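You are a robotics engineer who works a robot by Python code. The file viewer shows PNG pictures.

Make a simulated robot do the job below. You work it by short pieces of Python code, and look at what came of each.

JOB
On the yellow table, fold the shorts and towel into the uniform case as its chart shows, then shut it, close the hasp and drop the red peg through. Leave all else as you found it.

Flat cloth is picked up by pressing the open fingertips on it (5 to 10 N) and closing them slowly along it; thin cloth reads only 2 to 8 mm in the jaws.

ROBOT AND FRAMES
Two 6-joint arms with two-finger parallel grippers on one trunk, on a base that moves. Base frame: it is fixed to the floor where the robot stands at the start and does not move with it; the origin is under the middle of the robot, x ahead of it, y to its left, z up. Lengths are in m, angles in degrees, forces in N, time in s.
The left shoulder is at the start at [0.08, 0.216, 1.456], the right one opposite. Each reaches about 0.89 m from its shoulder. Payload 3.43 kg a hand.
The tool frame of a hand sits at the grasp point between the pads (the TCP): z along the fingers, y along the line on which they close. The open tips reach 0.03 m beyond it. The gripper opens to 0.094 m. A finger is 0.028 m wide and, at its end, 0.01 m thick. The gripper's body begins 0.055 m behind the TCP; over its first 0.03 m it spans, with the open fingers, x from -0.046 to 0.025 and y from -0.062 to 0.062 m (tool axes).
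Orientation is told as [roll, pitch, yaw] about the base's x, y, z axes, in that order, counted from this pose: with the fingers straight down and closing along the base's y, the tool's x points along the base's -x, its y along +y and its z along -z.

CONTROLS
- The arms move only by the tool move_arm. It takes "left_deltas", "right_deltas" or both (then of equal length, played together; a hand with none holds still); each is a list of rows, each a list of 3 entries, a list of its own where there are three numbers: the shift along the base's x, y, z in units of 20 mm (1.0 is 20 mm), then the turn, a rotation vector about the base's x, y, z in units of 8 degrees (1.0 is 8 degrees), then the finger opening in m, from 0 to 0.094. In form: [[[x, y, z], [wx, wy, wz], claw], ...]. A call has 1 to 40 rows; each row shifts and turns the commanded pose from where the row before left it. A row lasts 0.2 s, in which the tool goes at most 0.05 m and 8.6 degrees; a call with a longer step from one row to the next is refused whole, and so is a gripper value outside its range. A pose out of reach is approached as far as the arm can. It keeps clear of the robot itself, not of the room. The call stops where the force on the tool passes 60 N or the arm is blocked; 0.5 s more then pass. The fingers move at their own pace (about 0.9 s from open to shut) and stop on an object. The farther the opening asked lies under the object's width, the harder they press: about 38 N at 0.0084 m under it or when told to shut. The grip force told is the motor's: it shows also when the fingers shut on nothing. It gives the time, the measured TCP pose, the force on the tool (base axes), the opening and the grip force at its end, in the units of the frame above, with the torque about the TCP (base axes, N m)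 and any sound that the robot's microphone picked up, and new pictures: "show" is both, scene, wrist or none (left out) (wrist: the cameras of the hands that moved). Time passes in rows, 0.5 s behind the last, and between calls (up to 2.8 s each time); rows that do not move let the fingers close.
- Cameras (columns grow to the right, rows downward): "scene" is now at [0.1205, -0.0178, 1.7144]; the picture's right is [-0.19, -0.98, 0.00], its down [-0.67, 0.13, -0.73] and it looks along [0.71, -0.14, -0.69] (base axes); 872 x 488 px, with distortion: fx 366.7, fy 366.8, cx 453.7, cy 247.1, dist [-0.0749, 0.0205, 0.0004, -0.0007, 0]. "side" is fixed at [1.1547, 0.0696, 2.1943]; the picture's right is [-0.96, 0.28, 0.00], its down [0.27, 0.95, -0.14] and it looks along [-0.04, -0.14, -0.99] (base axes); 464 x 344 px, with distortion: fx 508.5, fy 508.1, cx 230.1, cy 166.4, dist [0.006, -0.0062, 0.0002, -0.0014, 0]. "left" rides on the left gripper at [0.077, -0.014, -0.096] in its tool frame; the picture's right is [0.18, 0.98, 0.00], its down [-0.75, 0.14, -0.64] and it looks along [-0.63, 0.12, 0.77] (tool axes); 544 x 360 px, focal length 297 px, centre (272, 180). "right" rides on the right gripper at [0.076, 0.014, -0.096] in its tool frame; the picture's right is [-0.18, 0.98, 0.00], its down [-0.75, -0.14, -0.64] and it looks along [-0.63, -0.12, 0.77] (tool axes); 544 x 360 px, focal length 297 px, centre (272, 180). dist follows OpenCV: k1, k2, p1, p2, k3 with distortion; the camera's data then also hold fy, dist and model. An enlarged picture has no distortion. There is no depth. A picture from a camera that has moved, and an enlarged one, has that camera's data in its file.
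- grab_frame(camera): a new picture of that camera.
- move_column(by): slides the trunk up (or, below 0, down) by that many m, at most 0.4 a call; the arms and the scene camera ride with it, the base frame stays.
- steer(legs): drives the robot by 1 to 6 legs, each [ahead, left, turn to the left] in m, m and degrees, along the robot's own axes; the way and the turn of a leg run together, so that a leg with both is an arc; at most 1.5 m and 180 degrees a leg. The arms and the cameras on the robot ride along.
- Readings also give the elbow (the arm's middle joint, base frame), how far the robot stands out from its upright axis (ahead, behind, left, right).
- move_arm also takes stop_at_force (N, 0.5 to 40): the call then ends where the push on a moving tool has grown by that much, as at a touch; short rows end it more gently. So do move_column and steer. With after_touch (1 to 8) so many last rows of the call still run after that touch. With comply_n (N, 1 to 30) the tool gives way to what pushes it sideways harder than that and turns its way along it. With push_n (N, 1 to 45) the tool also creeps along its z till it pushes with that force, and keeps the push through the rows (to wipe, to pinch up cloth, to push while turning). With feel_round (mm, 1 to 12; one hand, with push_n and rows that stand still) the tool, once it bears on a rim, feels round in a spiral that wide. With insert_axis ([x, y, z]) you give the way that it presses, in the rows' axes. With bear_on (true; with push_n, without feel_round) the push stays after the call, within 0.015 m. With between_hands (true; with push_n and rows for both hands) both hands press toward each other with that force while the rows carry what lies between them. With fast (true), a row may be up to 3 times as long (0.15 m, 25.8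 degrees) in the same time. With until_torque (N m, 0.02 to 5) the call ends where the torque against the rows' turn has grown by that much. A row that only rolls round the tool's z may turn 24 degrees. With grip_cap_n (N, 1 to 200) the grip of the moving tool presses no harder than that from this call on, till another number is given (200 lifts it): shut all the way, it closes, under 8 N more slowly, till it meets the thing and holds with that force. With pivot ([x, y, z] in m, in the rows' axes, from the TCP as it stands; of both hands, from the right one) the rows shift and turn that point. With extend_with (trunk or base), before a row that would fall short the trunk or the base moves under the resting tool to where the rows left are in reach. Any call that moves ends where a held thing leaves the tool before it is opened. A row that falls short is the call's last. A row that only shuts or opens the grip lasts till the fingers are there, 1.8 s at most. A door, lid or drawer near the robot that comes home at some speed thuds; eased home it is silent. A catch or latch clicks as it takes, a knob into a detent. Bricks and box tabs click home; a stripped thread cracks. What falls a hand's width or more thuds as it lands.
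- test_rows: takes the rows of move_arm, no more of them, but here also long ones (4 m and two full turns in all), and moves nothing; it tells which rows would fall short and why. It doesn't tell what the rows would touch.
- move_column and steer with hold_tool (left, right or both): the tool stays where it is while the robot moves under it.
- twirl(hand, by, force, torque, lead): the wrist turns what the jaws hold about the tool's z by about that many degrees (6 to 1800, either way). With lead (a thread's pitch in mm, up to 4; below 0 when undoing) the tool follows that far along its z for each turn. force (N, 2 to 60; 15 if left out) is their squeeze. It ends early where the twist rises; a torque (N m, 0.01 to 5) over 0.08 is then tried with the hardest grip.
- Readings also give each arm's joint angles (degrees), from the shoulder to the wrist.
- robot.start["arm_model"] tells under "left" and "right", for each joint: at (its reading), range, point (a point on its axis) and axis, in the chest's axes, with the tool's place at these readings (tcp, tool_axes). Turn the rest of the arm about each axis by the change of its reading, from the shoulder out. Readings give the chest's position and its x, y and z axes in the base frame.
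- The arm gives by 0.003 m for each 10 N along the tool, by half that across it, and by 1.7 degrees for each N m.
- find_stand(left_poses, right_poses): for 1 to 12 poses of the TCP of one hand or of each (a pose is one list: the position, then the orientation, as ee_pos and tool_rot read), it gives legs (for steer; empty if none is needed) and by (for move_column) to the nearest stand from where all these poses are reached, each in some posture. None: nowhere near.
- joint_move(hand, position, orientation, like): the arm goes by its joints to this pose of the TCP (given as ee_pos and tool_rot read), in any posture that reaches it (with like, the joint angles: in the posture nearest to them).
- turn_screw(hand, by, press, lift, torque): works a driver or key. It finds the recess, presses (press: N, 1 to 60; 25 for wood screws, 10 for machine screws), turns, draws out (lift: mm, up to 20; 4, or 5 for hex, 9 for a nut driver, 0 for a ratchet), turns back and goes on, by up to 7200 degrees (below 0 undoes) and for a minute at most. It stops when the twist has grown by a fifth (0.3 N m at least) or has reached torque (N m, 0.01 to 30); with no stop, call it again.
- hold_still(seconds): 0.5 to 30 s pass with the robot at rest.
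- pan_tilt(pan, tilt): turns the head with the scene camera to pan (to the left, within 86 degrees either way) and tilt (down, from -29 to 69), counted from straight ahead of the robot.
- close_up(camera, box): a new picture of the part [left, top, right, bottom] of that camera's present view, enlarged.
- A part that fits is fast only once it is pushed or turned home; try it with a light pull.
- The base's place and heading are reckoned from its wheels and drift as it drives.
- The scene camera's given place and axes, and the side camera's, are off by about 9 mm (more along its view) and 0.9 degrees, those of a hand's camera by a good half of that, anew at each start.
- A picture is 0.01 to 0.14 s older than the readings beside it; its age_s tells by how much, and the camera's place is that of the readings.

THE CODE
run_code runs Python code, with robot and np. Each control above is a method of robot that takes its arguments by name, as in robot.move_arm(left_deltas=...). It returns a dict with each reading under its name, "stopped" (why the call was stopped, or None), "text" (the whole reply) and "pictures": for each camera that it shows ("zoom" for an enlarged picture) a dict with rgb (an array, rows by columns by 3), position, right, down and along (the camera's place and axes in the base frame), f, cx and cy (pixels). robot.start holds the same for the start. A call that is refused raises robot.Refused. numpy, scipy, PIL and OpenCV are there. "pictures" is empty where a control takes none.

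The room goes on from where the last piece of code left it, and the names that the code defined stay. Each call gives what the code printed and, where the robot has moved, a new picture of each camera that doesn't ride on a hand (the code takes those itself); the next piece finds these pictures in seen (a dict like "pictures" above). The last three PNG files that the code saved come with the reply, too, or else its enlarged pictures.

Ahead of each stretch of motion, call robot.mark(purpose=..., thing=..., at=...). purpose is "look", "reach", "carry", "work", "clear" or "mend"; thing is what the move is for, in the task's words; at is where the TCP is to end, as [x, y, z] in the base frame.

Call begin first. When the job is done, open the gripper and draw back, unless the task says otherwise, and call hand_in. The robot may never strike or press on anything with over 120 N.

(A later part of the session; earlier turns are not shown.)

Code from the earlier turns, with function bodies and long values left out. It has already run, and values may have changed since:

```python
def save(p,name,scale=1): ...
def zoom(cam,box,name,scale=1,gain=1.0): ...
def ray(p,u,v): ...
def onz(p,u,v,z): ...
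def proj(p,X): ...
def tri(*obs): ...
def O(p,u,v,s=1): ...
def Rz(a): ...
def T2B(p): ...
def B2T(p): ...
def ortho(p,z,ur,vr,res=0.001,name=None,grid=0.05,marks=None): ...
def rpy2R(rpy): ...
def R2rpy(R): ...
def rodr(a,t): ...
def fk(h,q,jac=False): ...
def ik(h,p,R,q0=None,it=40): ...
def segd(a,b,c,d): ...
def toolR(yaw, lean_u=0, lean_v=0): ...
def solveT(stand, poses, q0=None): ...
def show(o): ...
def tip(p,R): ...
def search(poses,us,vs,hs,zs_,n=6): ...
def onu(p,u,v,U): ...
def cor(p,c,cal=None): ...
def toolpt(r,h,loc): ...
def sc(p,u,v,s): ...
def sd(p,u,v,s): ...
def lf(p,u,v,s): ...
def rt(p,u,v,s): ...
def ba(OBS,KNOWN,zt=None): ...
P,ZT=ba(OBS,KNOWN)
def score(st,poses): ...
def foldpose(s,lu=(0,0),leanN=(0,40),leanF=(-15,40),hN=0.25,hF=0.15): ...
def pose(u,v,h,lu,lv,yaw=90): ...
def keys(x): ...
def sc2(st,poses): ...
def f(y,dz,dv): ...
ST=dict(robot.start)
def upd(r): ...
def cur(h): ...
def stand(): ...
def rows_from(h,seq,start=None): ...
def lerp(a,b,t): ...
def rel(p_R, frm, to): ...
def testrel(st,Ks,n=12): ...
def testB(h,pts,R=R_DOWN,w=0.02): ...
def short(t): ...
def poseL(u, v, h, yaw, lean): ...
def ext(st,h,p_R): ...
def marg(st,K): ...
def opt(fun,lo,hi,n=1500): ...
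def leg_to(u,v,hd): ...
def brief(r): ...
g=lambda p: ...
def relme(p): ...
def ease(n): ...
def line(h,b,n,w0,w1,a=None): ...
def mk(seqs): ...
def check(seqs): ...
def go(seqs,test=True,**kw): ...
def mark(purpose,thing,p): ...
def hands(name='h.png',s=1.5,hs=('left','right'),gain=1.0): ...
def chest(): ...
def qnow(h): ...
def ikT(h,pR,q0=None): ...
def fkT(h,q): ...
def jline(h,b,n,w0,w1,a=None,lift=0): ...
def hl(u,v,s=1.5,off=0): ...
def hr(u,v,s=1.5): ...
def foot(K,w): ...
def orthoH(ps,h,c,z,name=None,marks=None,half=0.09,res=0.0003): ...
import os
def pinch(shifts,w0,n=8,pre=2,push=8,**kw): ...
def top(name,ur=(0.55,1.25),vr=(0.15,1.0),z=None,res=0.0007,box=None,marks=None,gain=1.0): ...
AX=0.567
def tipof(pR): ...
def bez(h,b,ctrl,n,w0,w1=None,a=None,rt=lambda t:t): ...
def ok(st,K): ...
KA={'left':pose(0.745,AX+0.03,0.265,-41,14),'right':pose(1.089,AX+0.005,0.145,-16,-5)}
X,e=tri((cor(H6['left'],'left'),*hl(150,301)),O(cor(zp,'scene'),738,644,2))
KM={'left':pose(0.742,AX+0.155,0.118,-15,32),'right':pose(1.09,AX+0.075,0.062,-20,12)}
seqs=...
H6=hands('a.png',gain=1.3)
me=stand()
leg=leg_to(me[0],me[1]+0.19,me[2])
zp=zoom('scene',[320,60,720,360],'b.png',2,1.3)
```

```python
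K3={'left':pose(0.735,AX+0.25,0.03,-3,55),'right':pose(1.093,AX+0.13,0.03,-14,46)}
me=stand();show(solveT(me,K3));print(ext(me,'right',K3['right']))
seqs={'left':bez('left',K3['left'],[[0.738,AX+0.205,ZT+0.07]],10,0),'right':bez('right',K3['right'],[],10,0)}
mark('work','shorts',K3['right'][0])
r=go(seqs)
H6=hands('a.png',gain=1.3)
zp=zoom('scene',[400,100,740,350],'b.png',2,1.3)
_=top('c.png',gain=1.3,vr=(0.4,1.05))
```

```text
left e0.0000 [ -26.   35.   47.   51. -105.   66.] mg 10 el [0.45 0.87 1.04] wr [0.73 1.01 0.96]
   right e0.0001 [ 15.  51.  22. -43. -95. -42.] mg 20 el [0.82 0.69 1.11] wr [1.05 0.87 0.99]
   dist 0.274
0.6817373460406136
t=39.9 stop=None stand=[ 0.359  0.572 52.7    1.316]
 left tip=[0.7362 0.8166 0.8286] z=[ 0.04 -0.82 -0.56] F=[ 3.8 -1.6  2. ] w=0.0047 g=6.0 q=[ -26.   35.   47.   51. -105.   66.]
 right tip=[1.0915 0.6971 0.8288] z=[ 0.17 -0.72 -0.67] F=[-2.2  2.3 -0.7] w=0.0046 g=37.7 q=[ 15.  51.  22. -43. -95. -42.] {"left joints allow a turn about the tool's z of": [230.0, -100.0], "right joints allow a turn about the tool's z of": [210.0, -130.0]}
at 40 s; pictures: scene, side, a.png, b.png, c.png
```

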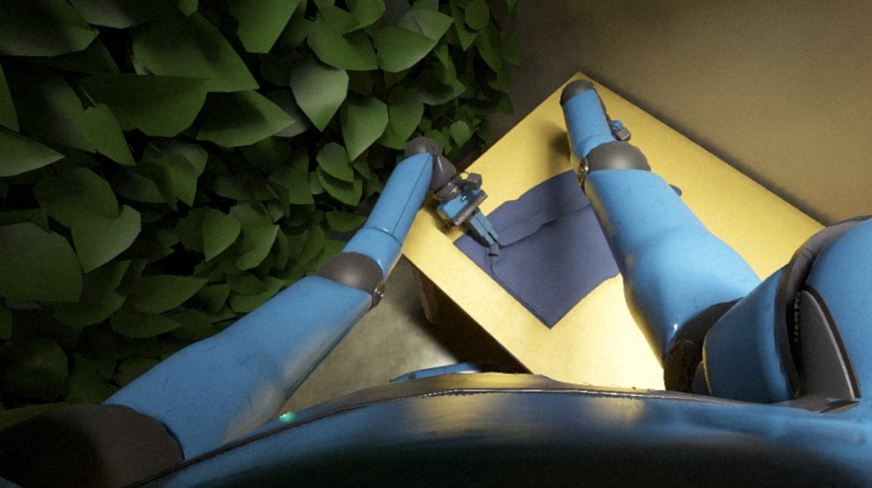

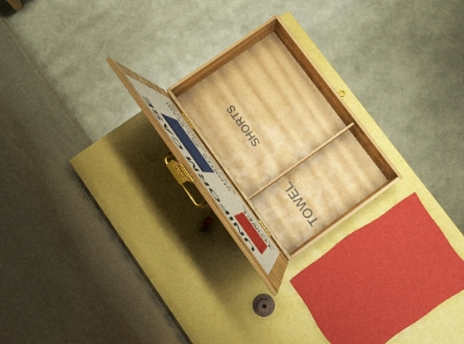

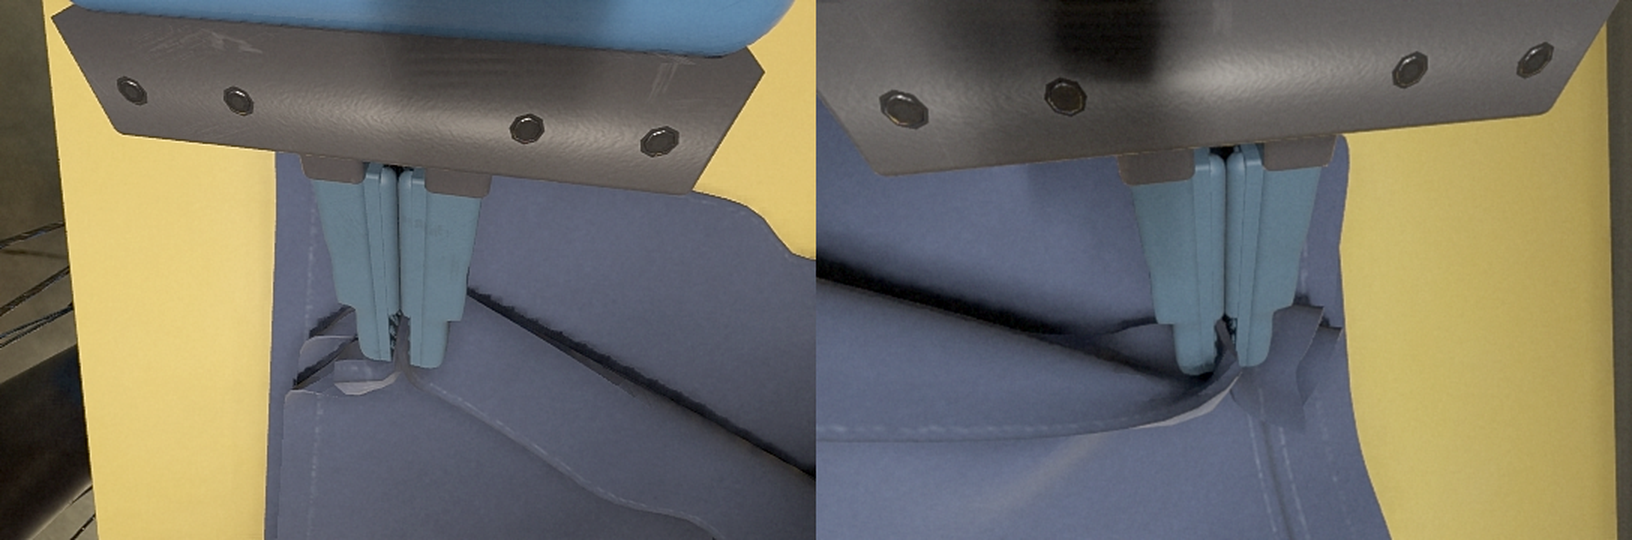

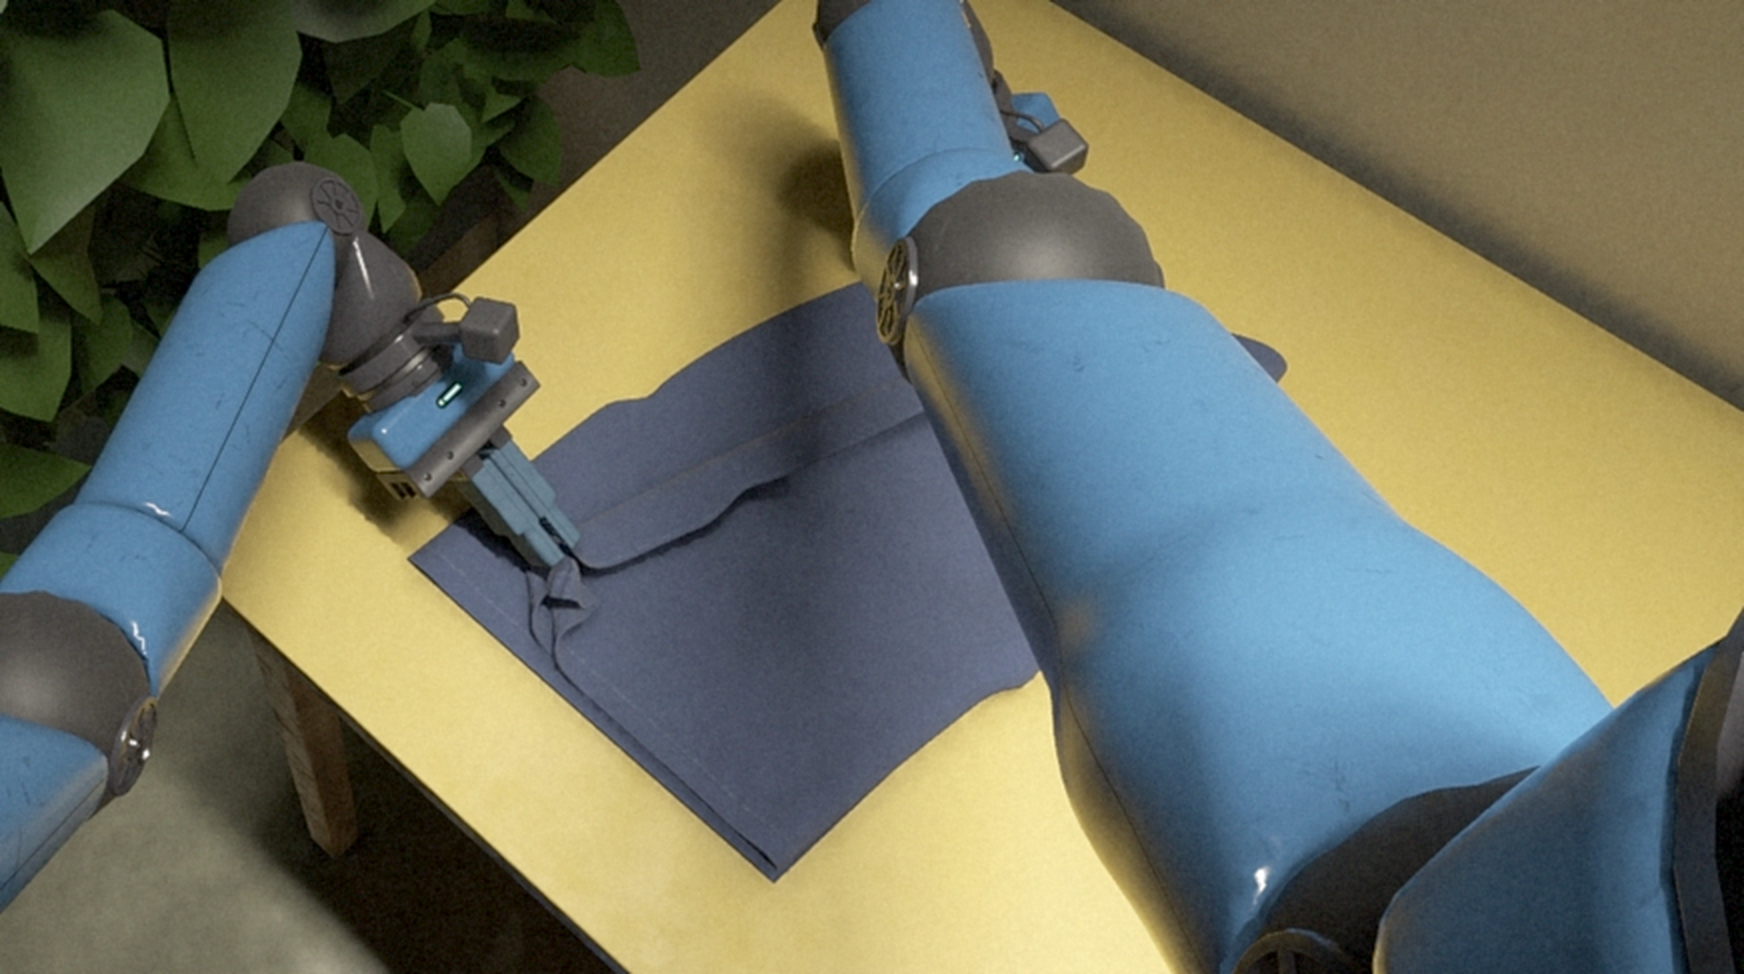

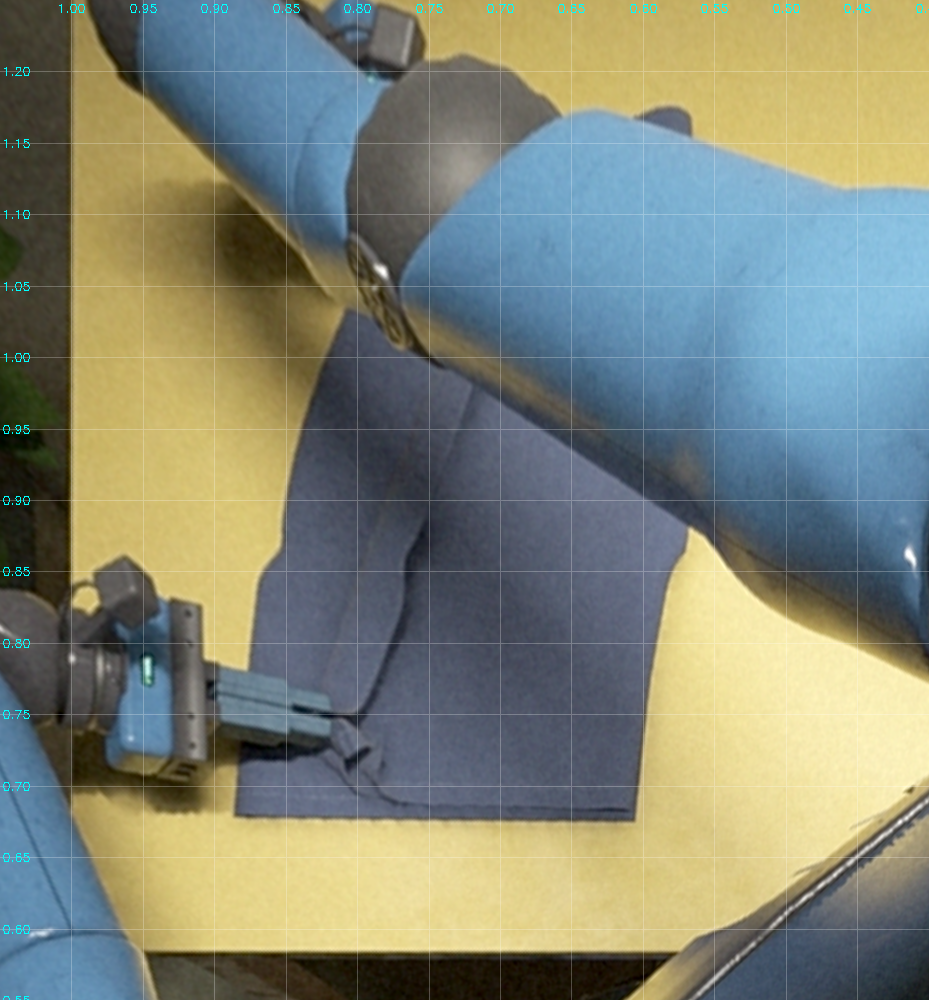

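```python
KO={'left':pose(0.722,AX+0.258,0.031,-3,55),'right':pose(1.103,AX+0.134,0.032,-17,43)}
KU={'left':pose(0.725,AX+0.29,0.11,-5,35),'right':pose(1.09,AX+0.155,0.11,-20,22)}
seqs={h:line(h,KO[h],4,0.02,0.055)+[KO[h]+(0.055,)]*2+bez(h,KU[h],[tipof(KO[h])+[0,0.025,0.025]],7,0.055,a=KO[h]) for h in KO}
mark('clear','shorts',KU['right'][0])
r=go(seqs)
H6=hands('a.png',gain=1.3)
zp=zoom('scene',[400,100,740,350],'b.png',2,1.3)
_=top('c.png',gain=1.3,vr=(0.4,1.05))
```

```text
left hand would fall short: row 12, 13 (row 12: joint 5 at its end (1 is at the shoulder); short by 0.011 m and 2.0 degrees; the last pose is in reach with the trunk moved by 0.05 m; with extend_with the robot looks for a place from which the rows are in reach)
Traceback (most recent call last):
  File "code41", line 6, in <module>
    r=go(seqs)
  File "code25", line 12, in go
    if test and not check(seqs): raise RuntimeError('not in reach')
                                 ^^^^^^^^^^^^^^^^^^^^^^^^^^^^^^^^^^
RuntimeError: not in reach
at 40 s; pictures: scene, side
```

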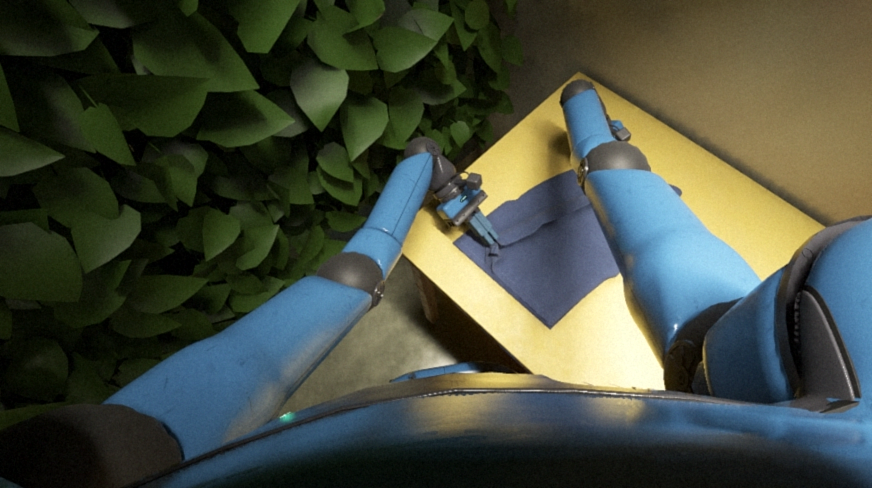

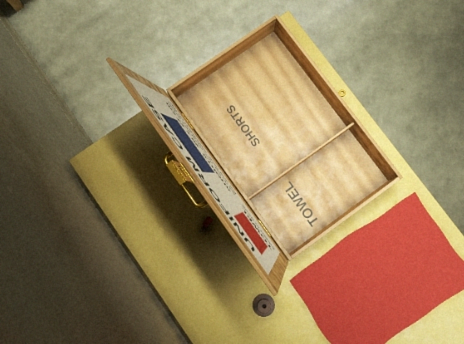

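```python
KU={'left':pose(0.735,AX+0.29,0.10,-18,28),'right':pose(1.09,AX+0.155,0.10,-20,22)}
seqs={h:line(h,KO[h],4,0.02,0.055)+[KO[h]+(0.055,)]*2+bez(h,KU[h],[tipof(KO[h])+[0,0.025,0.025]],7,0.055,a=KO[h]) for h in KO}
r=go(seqs)
H6=hands('a.png',gain=1.3)
zp=zoom('scene',[400,100,740,350],'b.png',2,1.3)
_=top('c.png',gain=1.3,vr=(0.4,1.05))
```

```text
t=43.5 stop=None stand=[ 0.359  0.572 52.7    1.316]
 left tip=[0.7339 0.8577 0.8973] z=[ 0.26 -0.46 -0.85] F=[-0.4  0.3  1.4] w=0.0547 g=0.0 q=[ -28.   23.   92.   34. -108.   73.]
 right tip=[1.0908 0.7217 0.8969] z=[ 0.32 -0.37 -0.87] F=[-0.6 -0.4  0. ] w=0.0546 g=0.1 q=[  18.   32.   78.  -30. -105.  -61.] {"left joints allow a turn about the tool's z of": [240.0, -90.0], "right joints allow a turn about the tool's z of": [230.0, -110.0]}
at 43 s; pictures: scene, side, a.png, b.png, c.png
```

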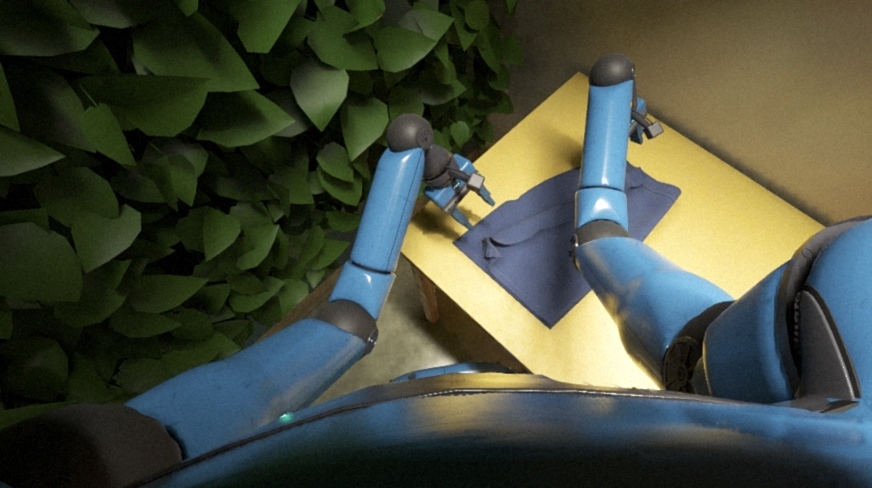

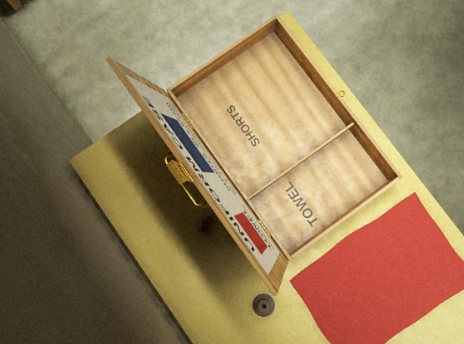

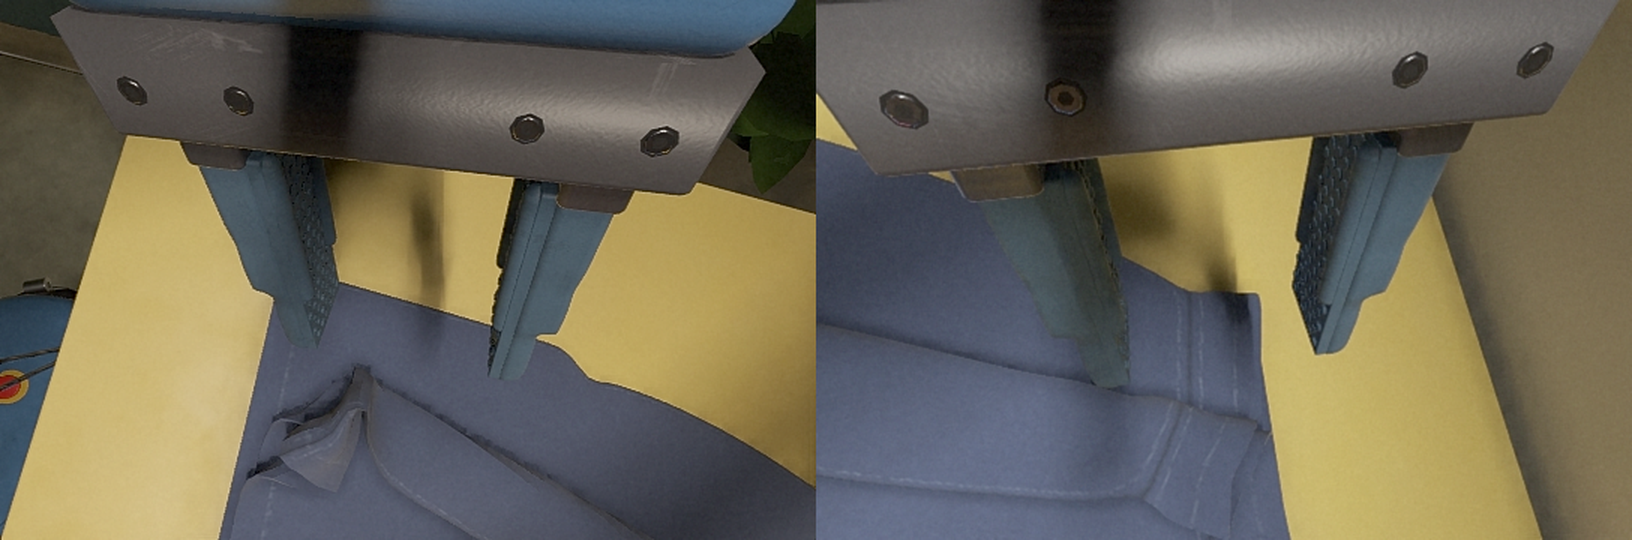

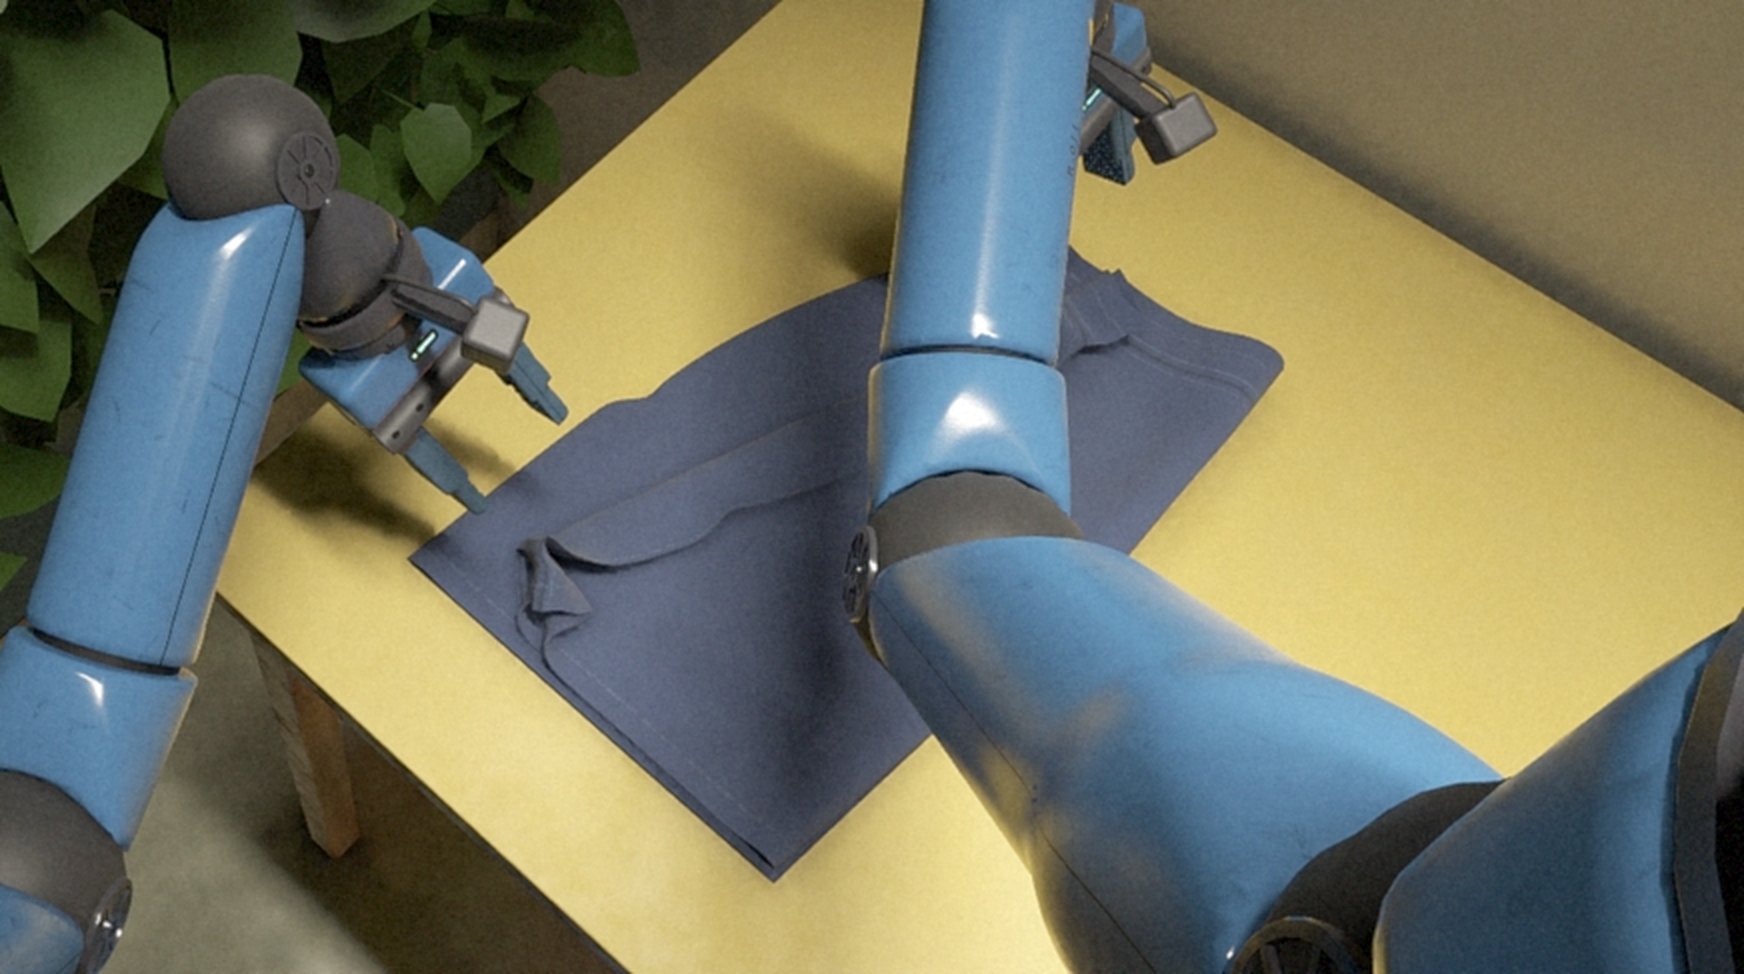

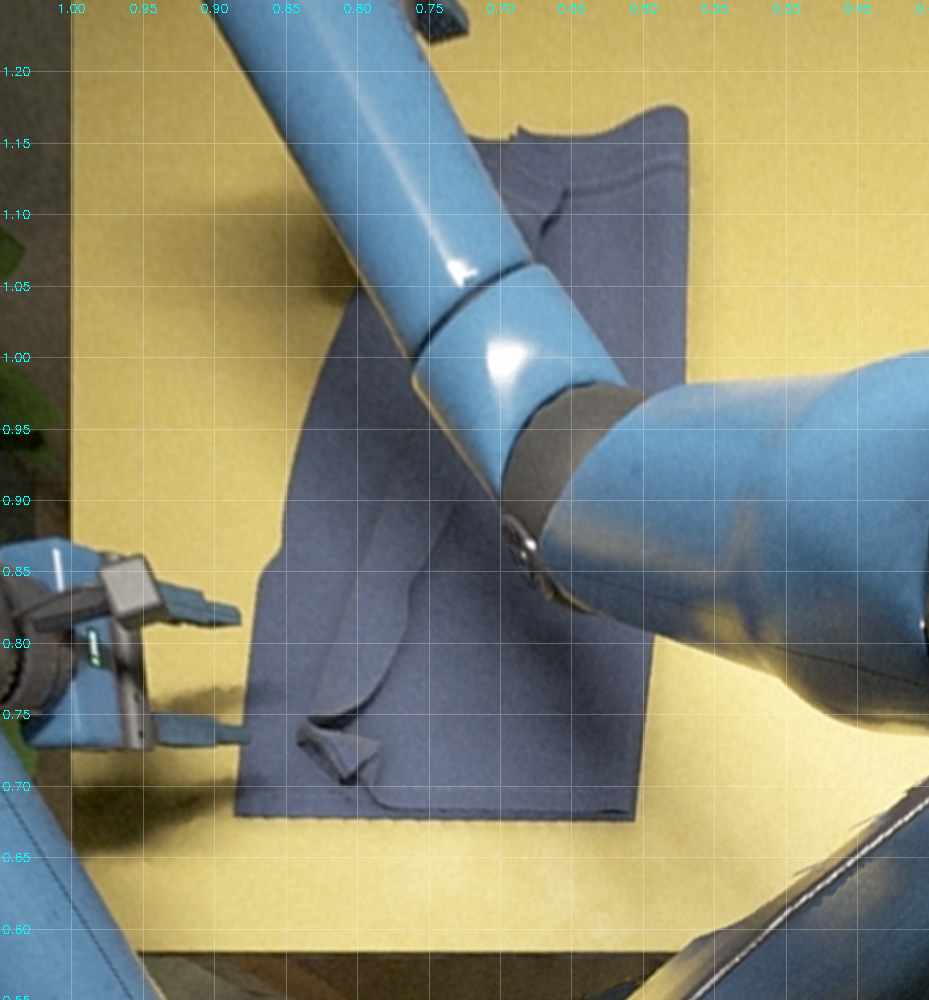

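```python
def zoomH(h,box,name,s=2,gain=1.3):
    # box given in the upright (rotated) picture
    l,t,r_,b=box;z=robot.close_up(camera=h,box=[544-r_,360-b,544-l,360-t])['pictures']['zoom']
    rgb=(255*(z['rgb']/255.)**(1/gain)).astype(np.uint8)[::-1,::-1];save(np.ascontiguousarray(rgb),name,s);return z
def OH(z,h,u,v,s=2): 
    H_,W_=z['rgb'].shape[:2];return (cor(z,h),W_-1-((u+0.5)/s-0.5),H_-1-((v+0.5)/s-0.5))
za=zoomH('left',[140,200,400,360],'a.png',2.5)
zb=zoomH('right',[100,190,360,360],'b.png',2.5)
zc=zoom('scene',[470,195,560,275],'c.png',2,1.4)
```

```text
at 43 s; pictures: a.png, b.png, c.png
```

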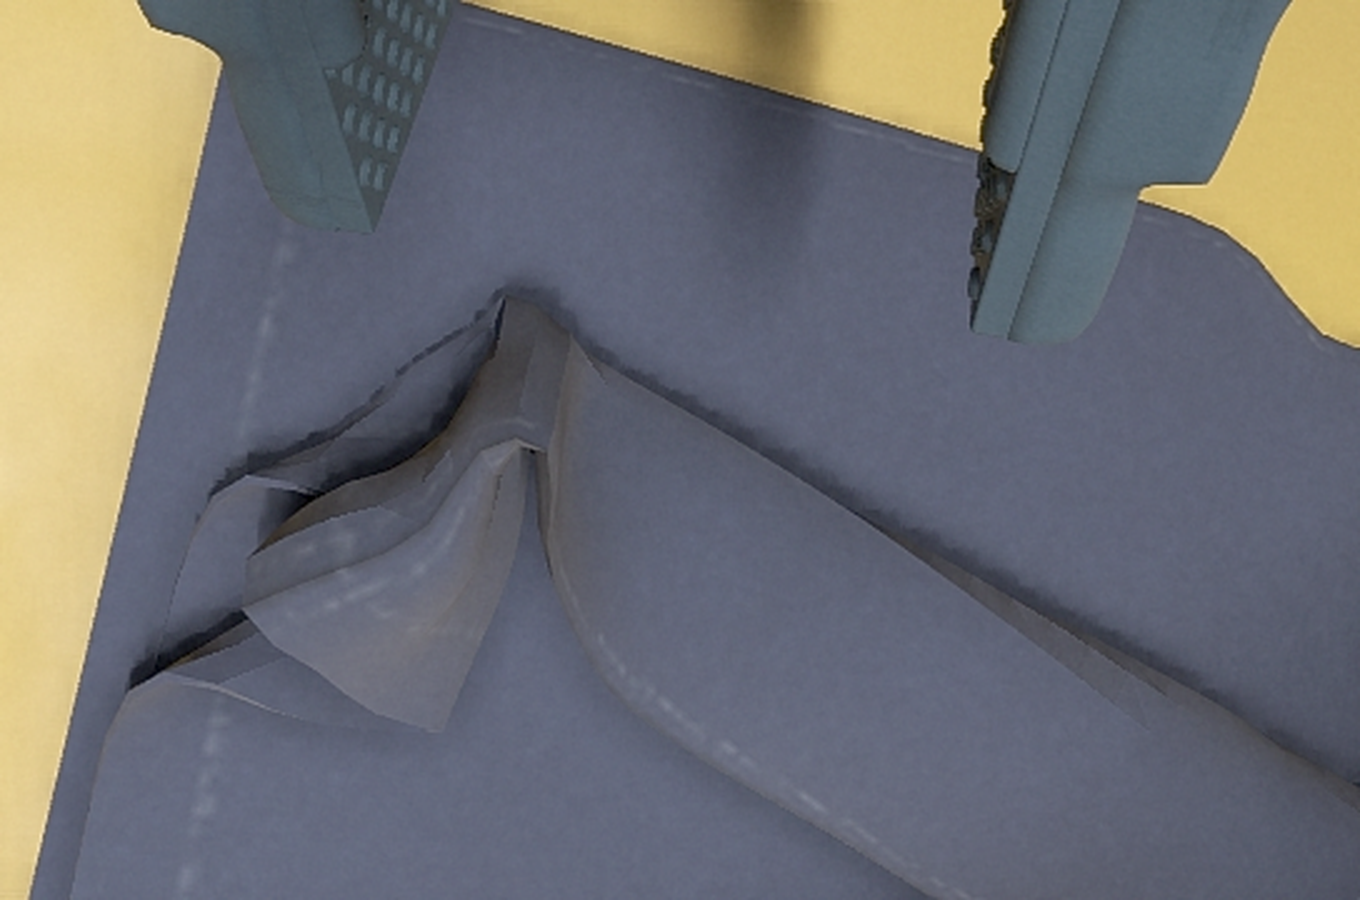

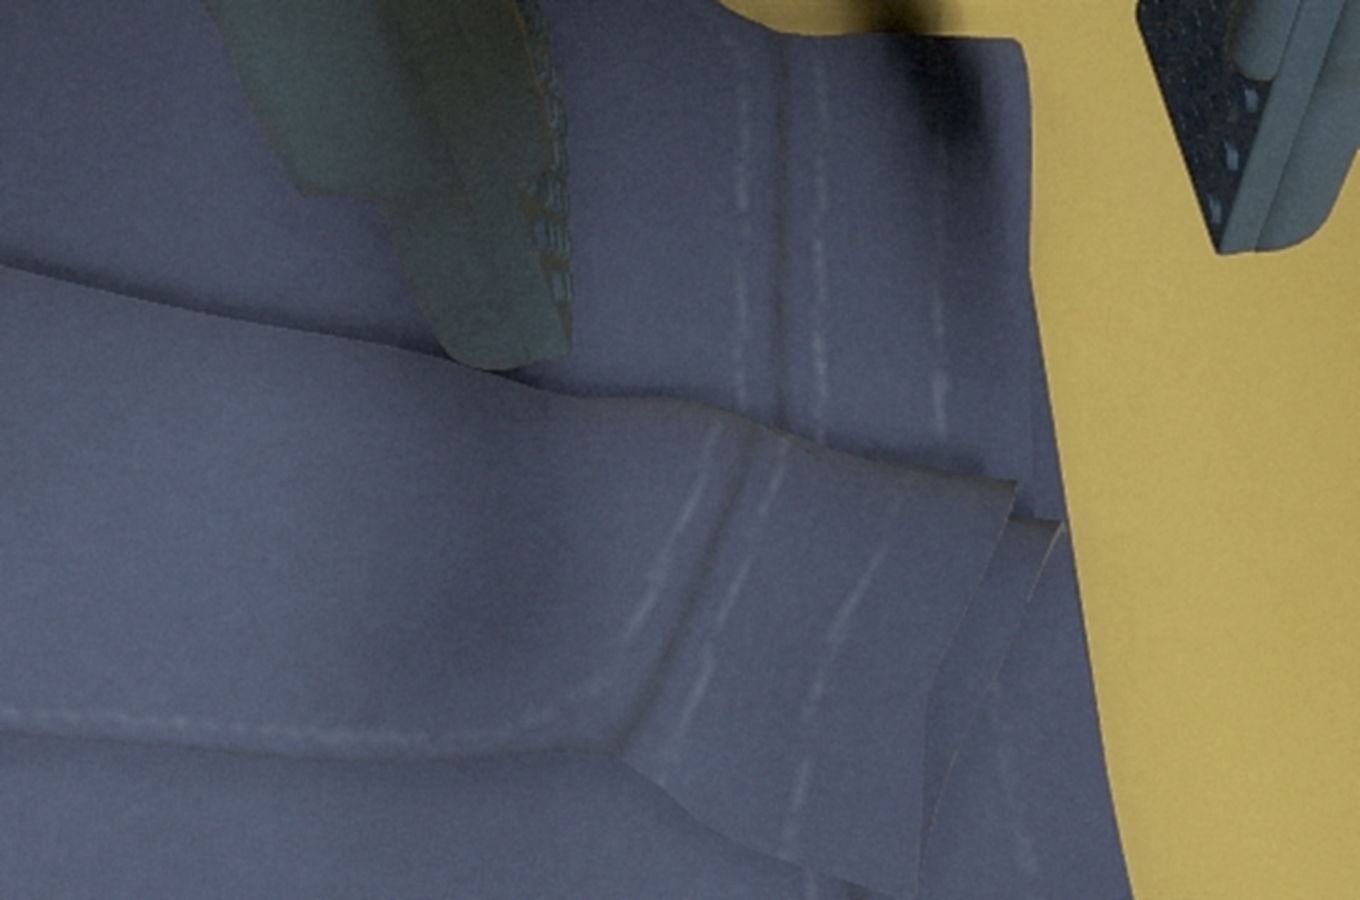

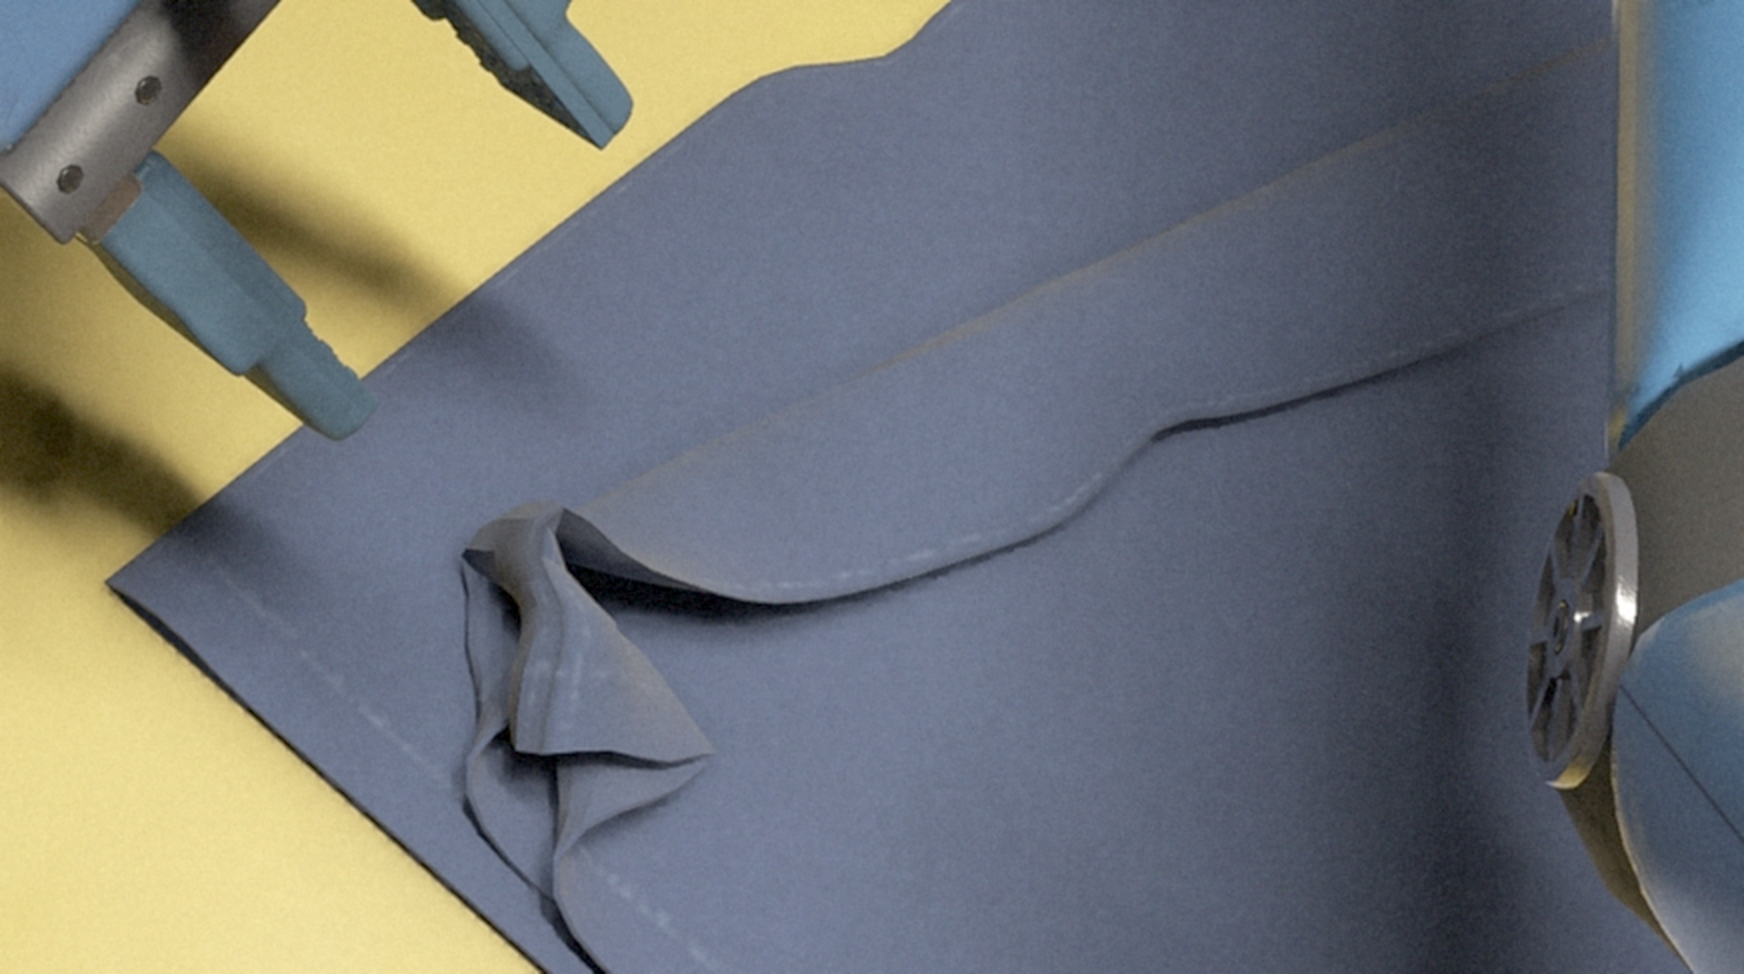

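```python
w=ST['left_gripper_width']/2
zcc=cor(zc,'scene')
for loc,uv in [([0.014,-w,0.03],(603,148)),([0.014,w,0.03],(376,410))]:
    print(proj(zcc,toolpt(ST,'left',loc))*2,uv)
for nm,a,b in [('notch low',(886,58),(1325,335)),('corner',(713,755),(443,732)),('apex',(565,508),(527,443)),('hemfold',(517,750),(245,607)),('hem main',(553,862),(130,690)),('pleat end',(464,552),(503,300))]:
    X,e=tri(O(zcc,*a,2),OH(za,'left',*b,2.5));print(nm,B2T(X),e)
a=orthoH(H6,'left',(0.78,0.80),ZT+0.011,half=0.13,res=0.0004);b=orthoH(H6,'right',(1.05,0.72),ZT+0.011,half=0.13,res=0.0004)
os.remove('_t.png');n=min(a.shape[0],b.shape[0]);save((255*(np.concatenate([a[:n],b[:n]],1)/255.)**0.75).astype(np.uint8),'a.png')
```

```text
[[608.5475 147.3724]] (603, 148)
[[391.9359 393.8898]] (376, 410)
notch low [0.8707 0.8548 0.7958] [0.0002, 0.0002]
corner [0.7282 0.7803 0.8076] [0.0004, 0.0004]
apex [0.7292 0.8236 0.8469] [0.0012, 0.0012]
hemfold [0.6969 0.8003 0.8319] [0.0022, 0.0022]
hem main [0.6866 0.7852 0.8227] [0.0004, 0.0004]
pleat end [0.7263 0.84   0.8097] [0.0001, 0.0001]
at 43 s; pictures: a.png
```

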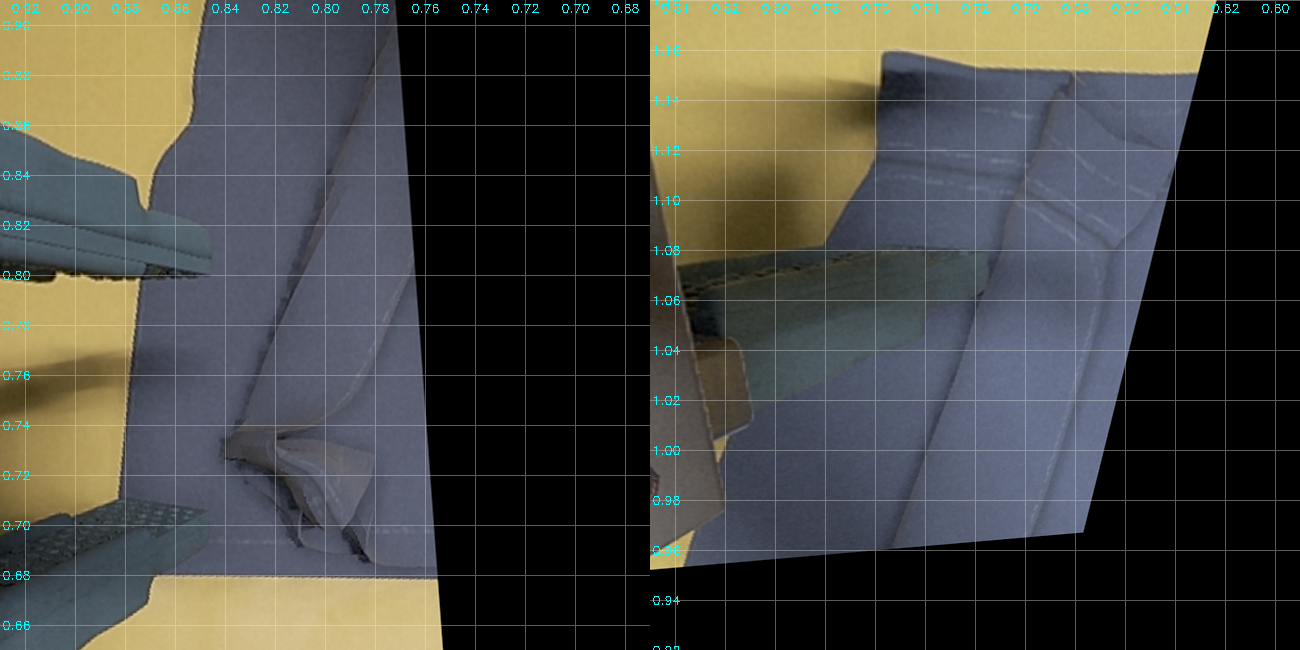

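```python
H7=H6
KS={'left':pose(0.742,0.748,0.032,0,2),'right':pose(1.083,0.628,0.035,0,2)}
seqs={'left':bez('left',KS['left'],[[0.74,0.77,ZT+0.09]],9,0.055,0.004),'right':bez('right',KS['right'],[[1.085,0.65,ZT+0.09]],9,0.055,0.05)}
mark('mend','shorts',KS['right'][0])
r=go(seqs)
H8=hands('a.png',gain=1.3)
za2=zoomH('left',[130,150,400,330],'b.png',2.5)
zb2=zoomH('right',[130,150,400,330],'c.png',2.5)
```

```text
t=46.5 stop=None stand=[ 0.359  0.572 52.7    1.316]
 left tip=[0.742  0.7481 0.8302] z=[-0.   -0.03 -1.  ] F=[ 0.7 -0.1  1.3] w=0.0048 g=0.1 q=[ -54.   26.   81.    2. -107.   92.]
 right tip=[1.0839 0.6288 0.8337] z=[ 0.   -0.04 -1.  ] F=[-0.3  1.3 -0.5] w=0.0516 g=0.0 q=[  38.   29.   77.   -2. -107.  -76.] {"left joints allow a turn about the tool's z of": [260.0, -80.0], "right joints allow a turn about the tool's z of": [240.0, -90.0]}
at 47 s; pictures: scene, side, a.png, b.png, c.png
```

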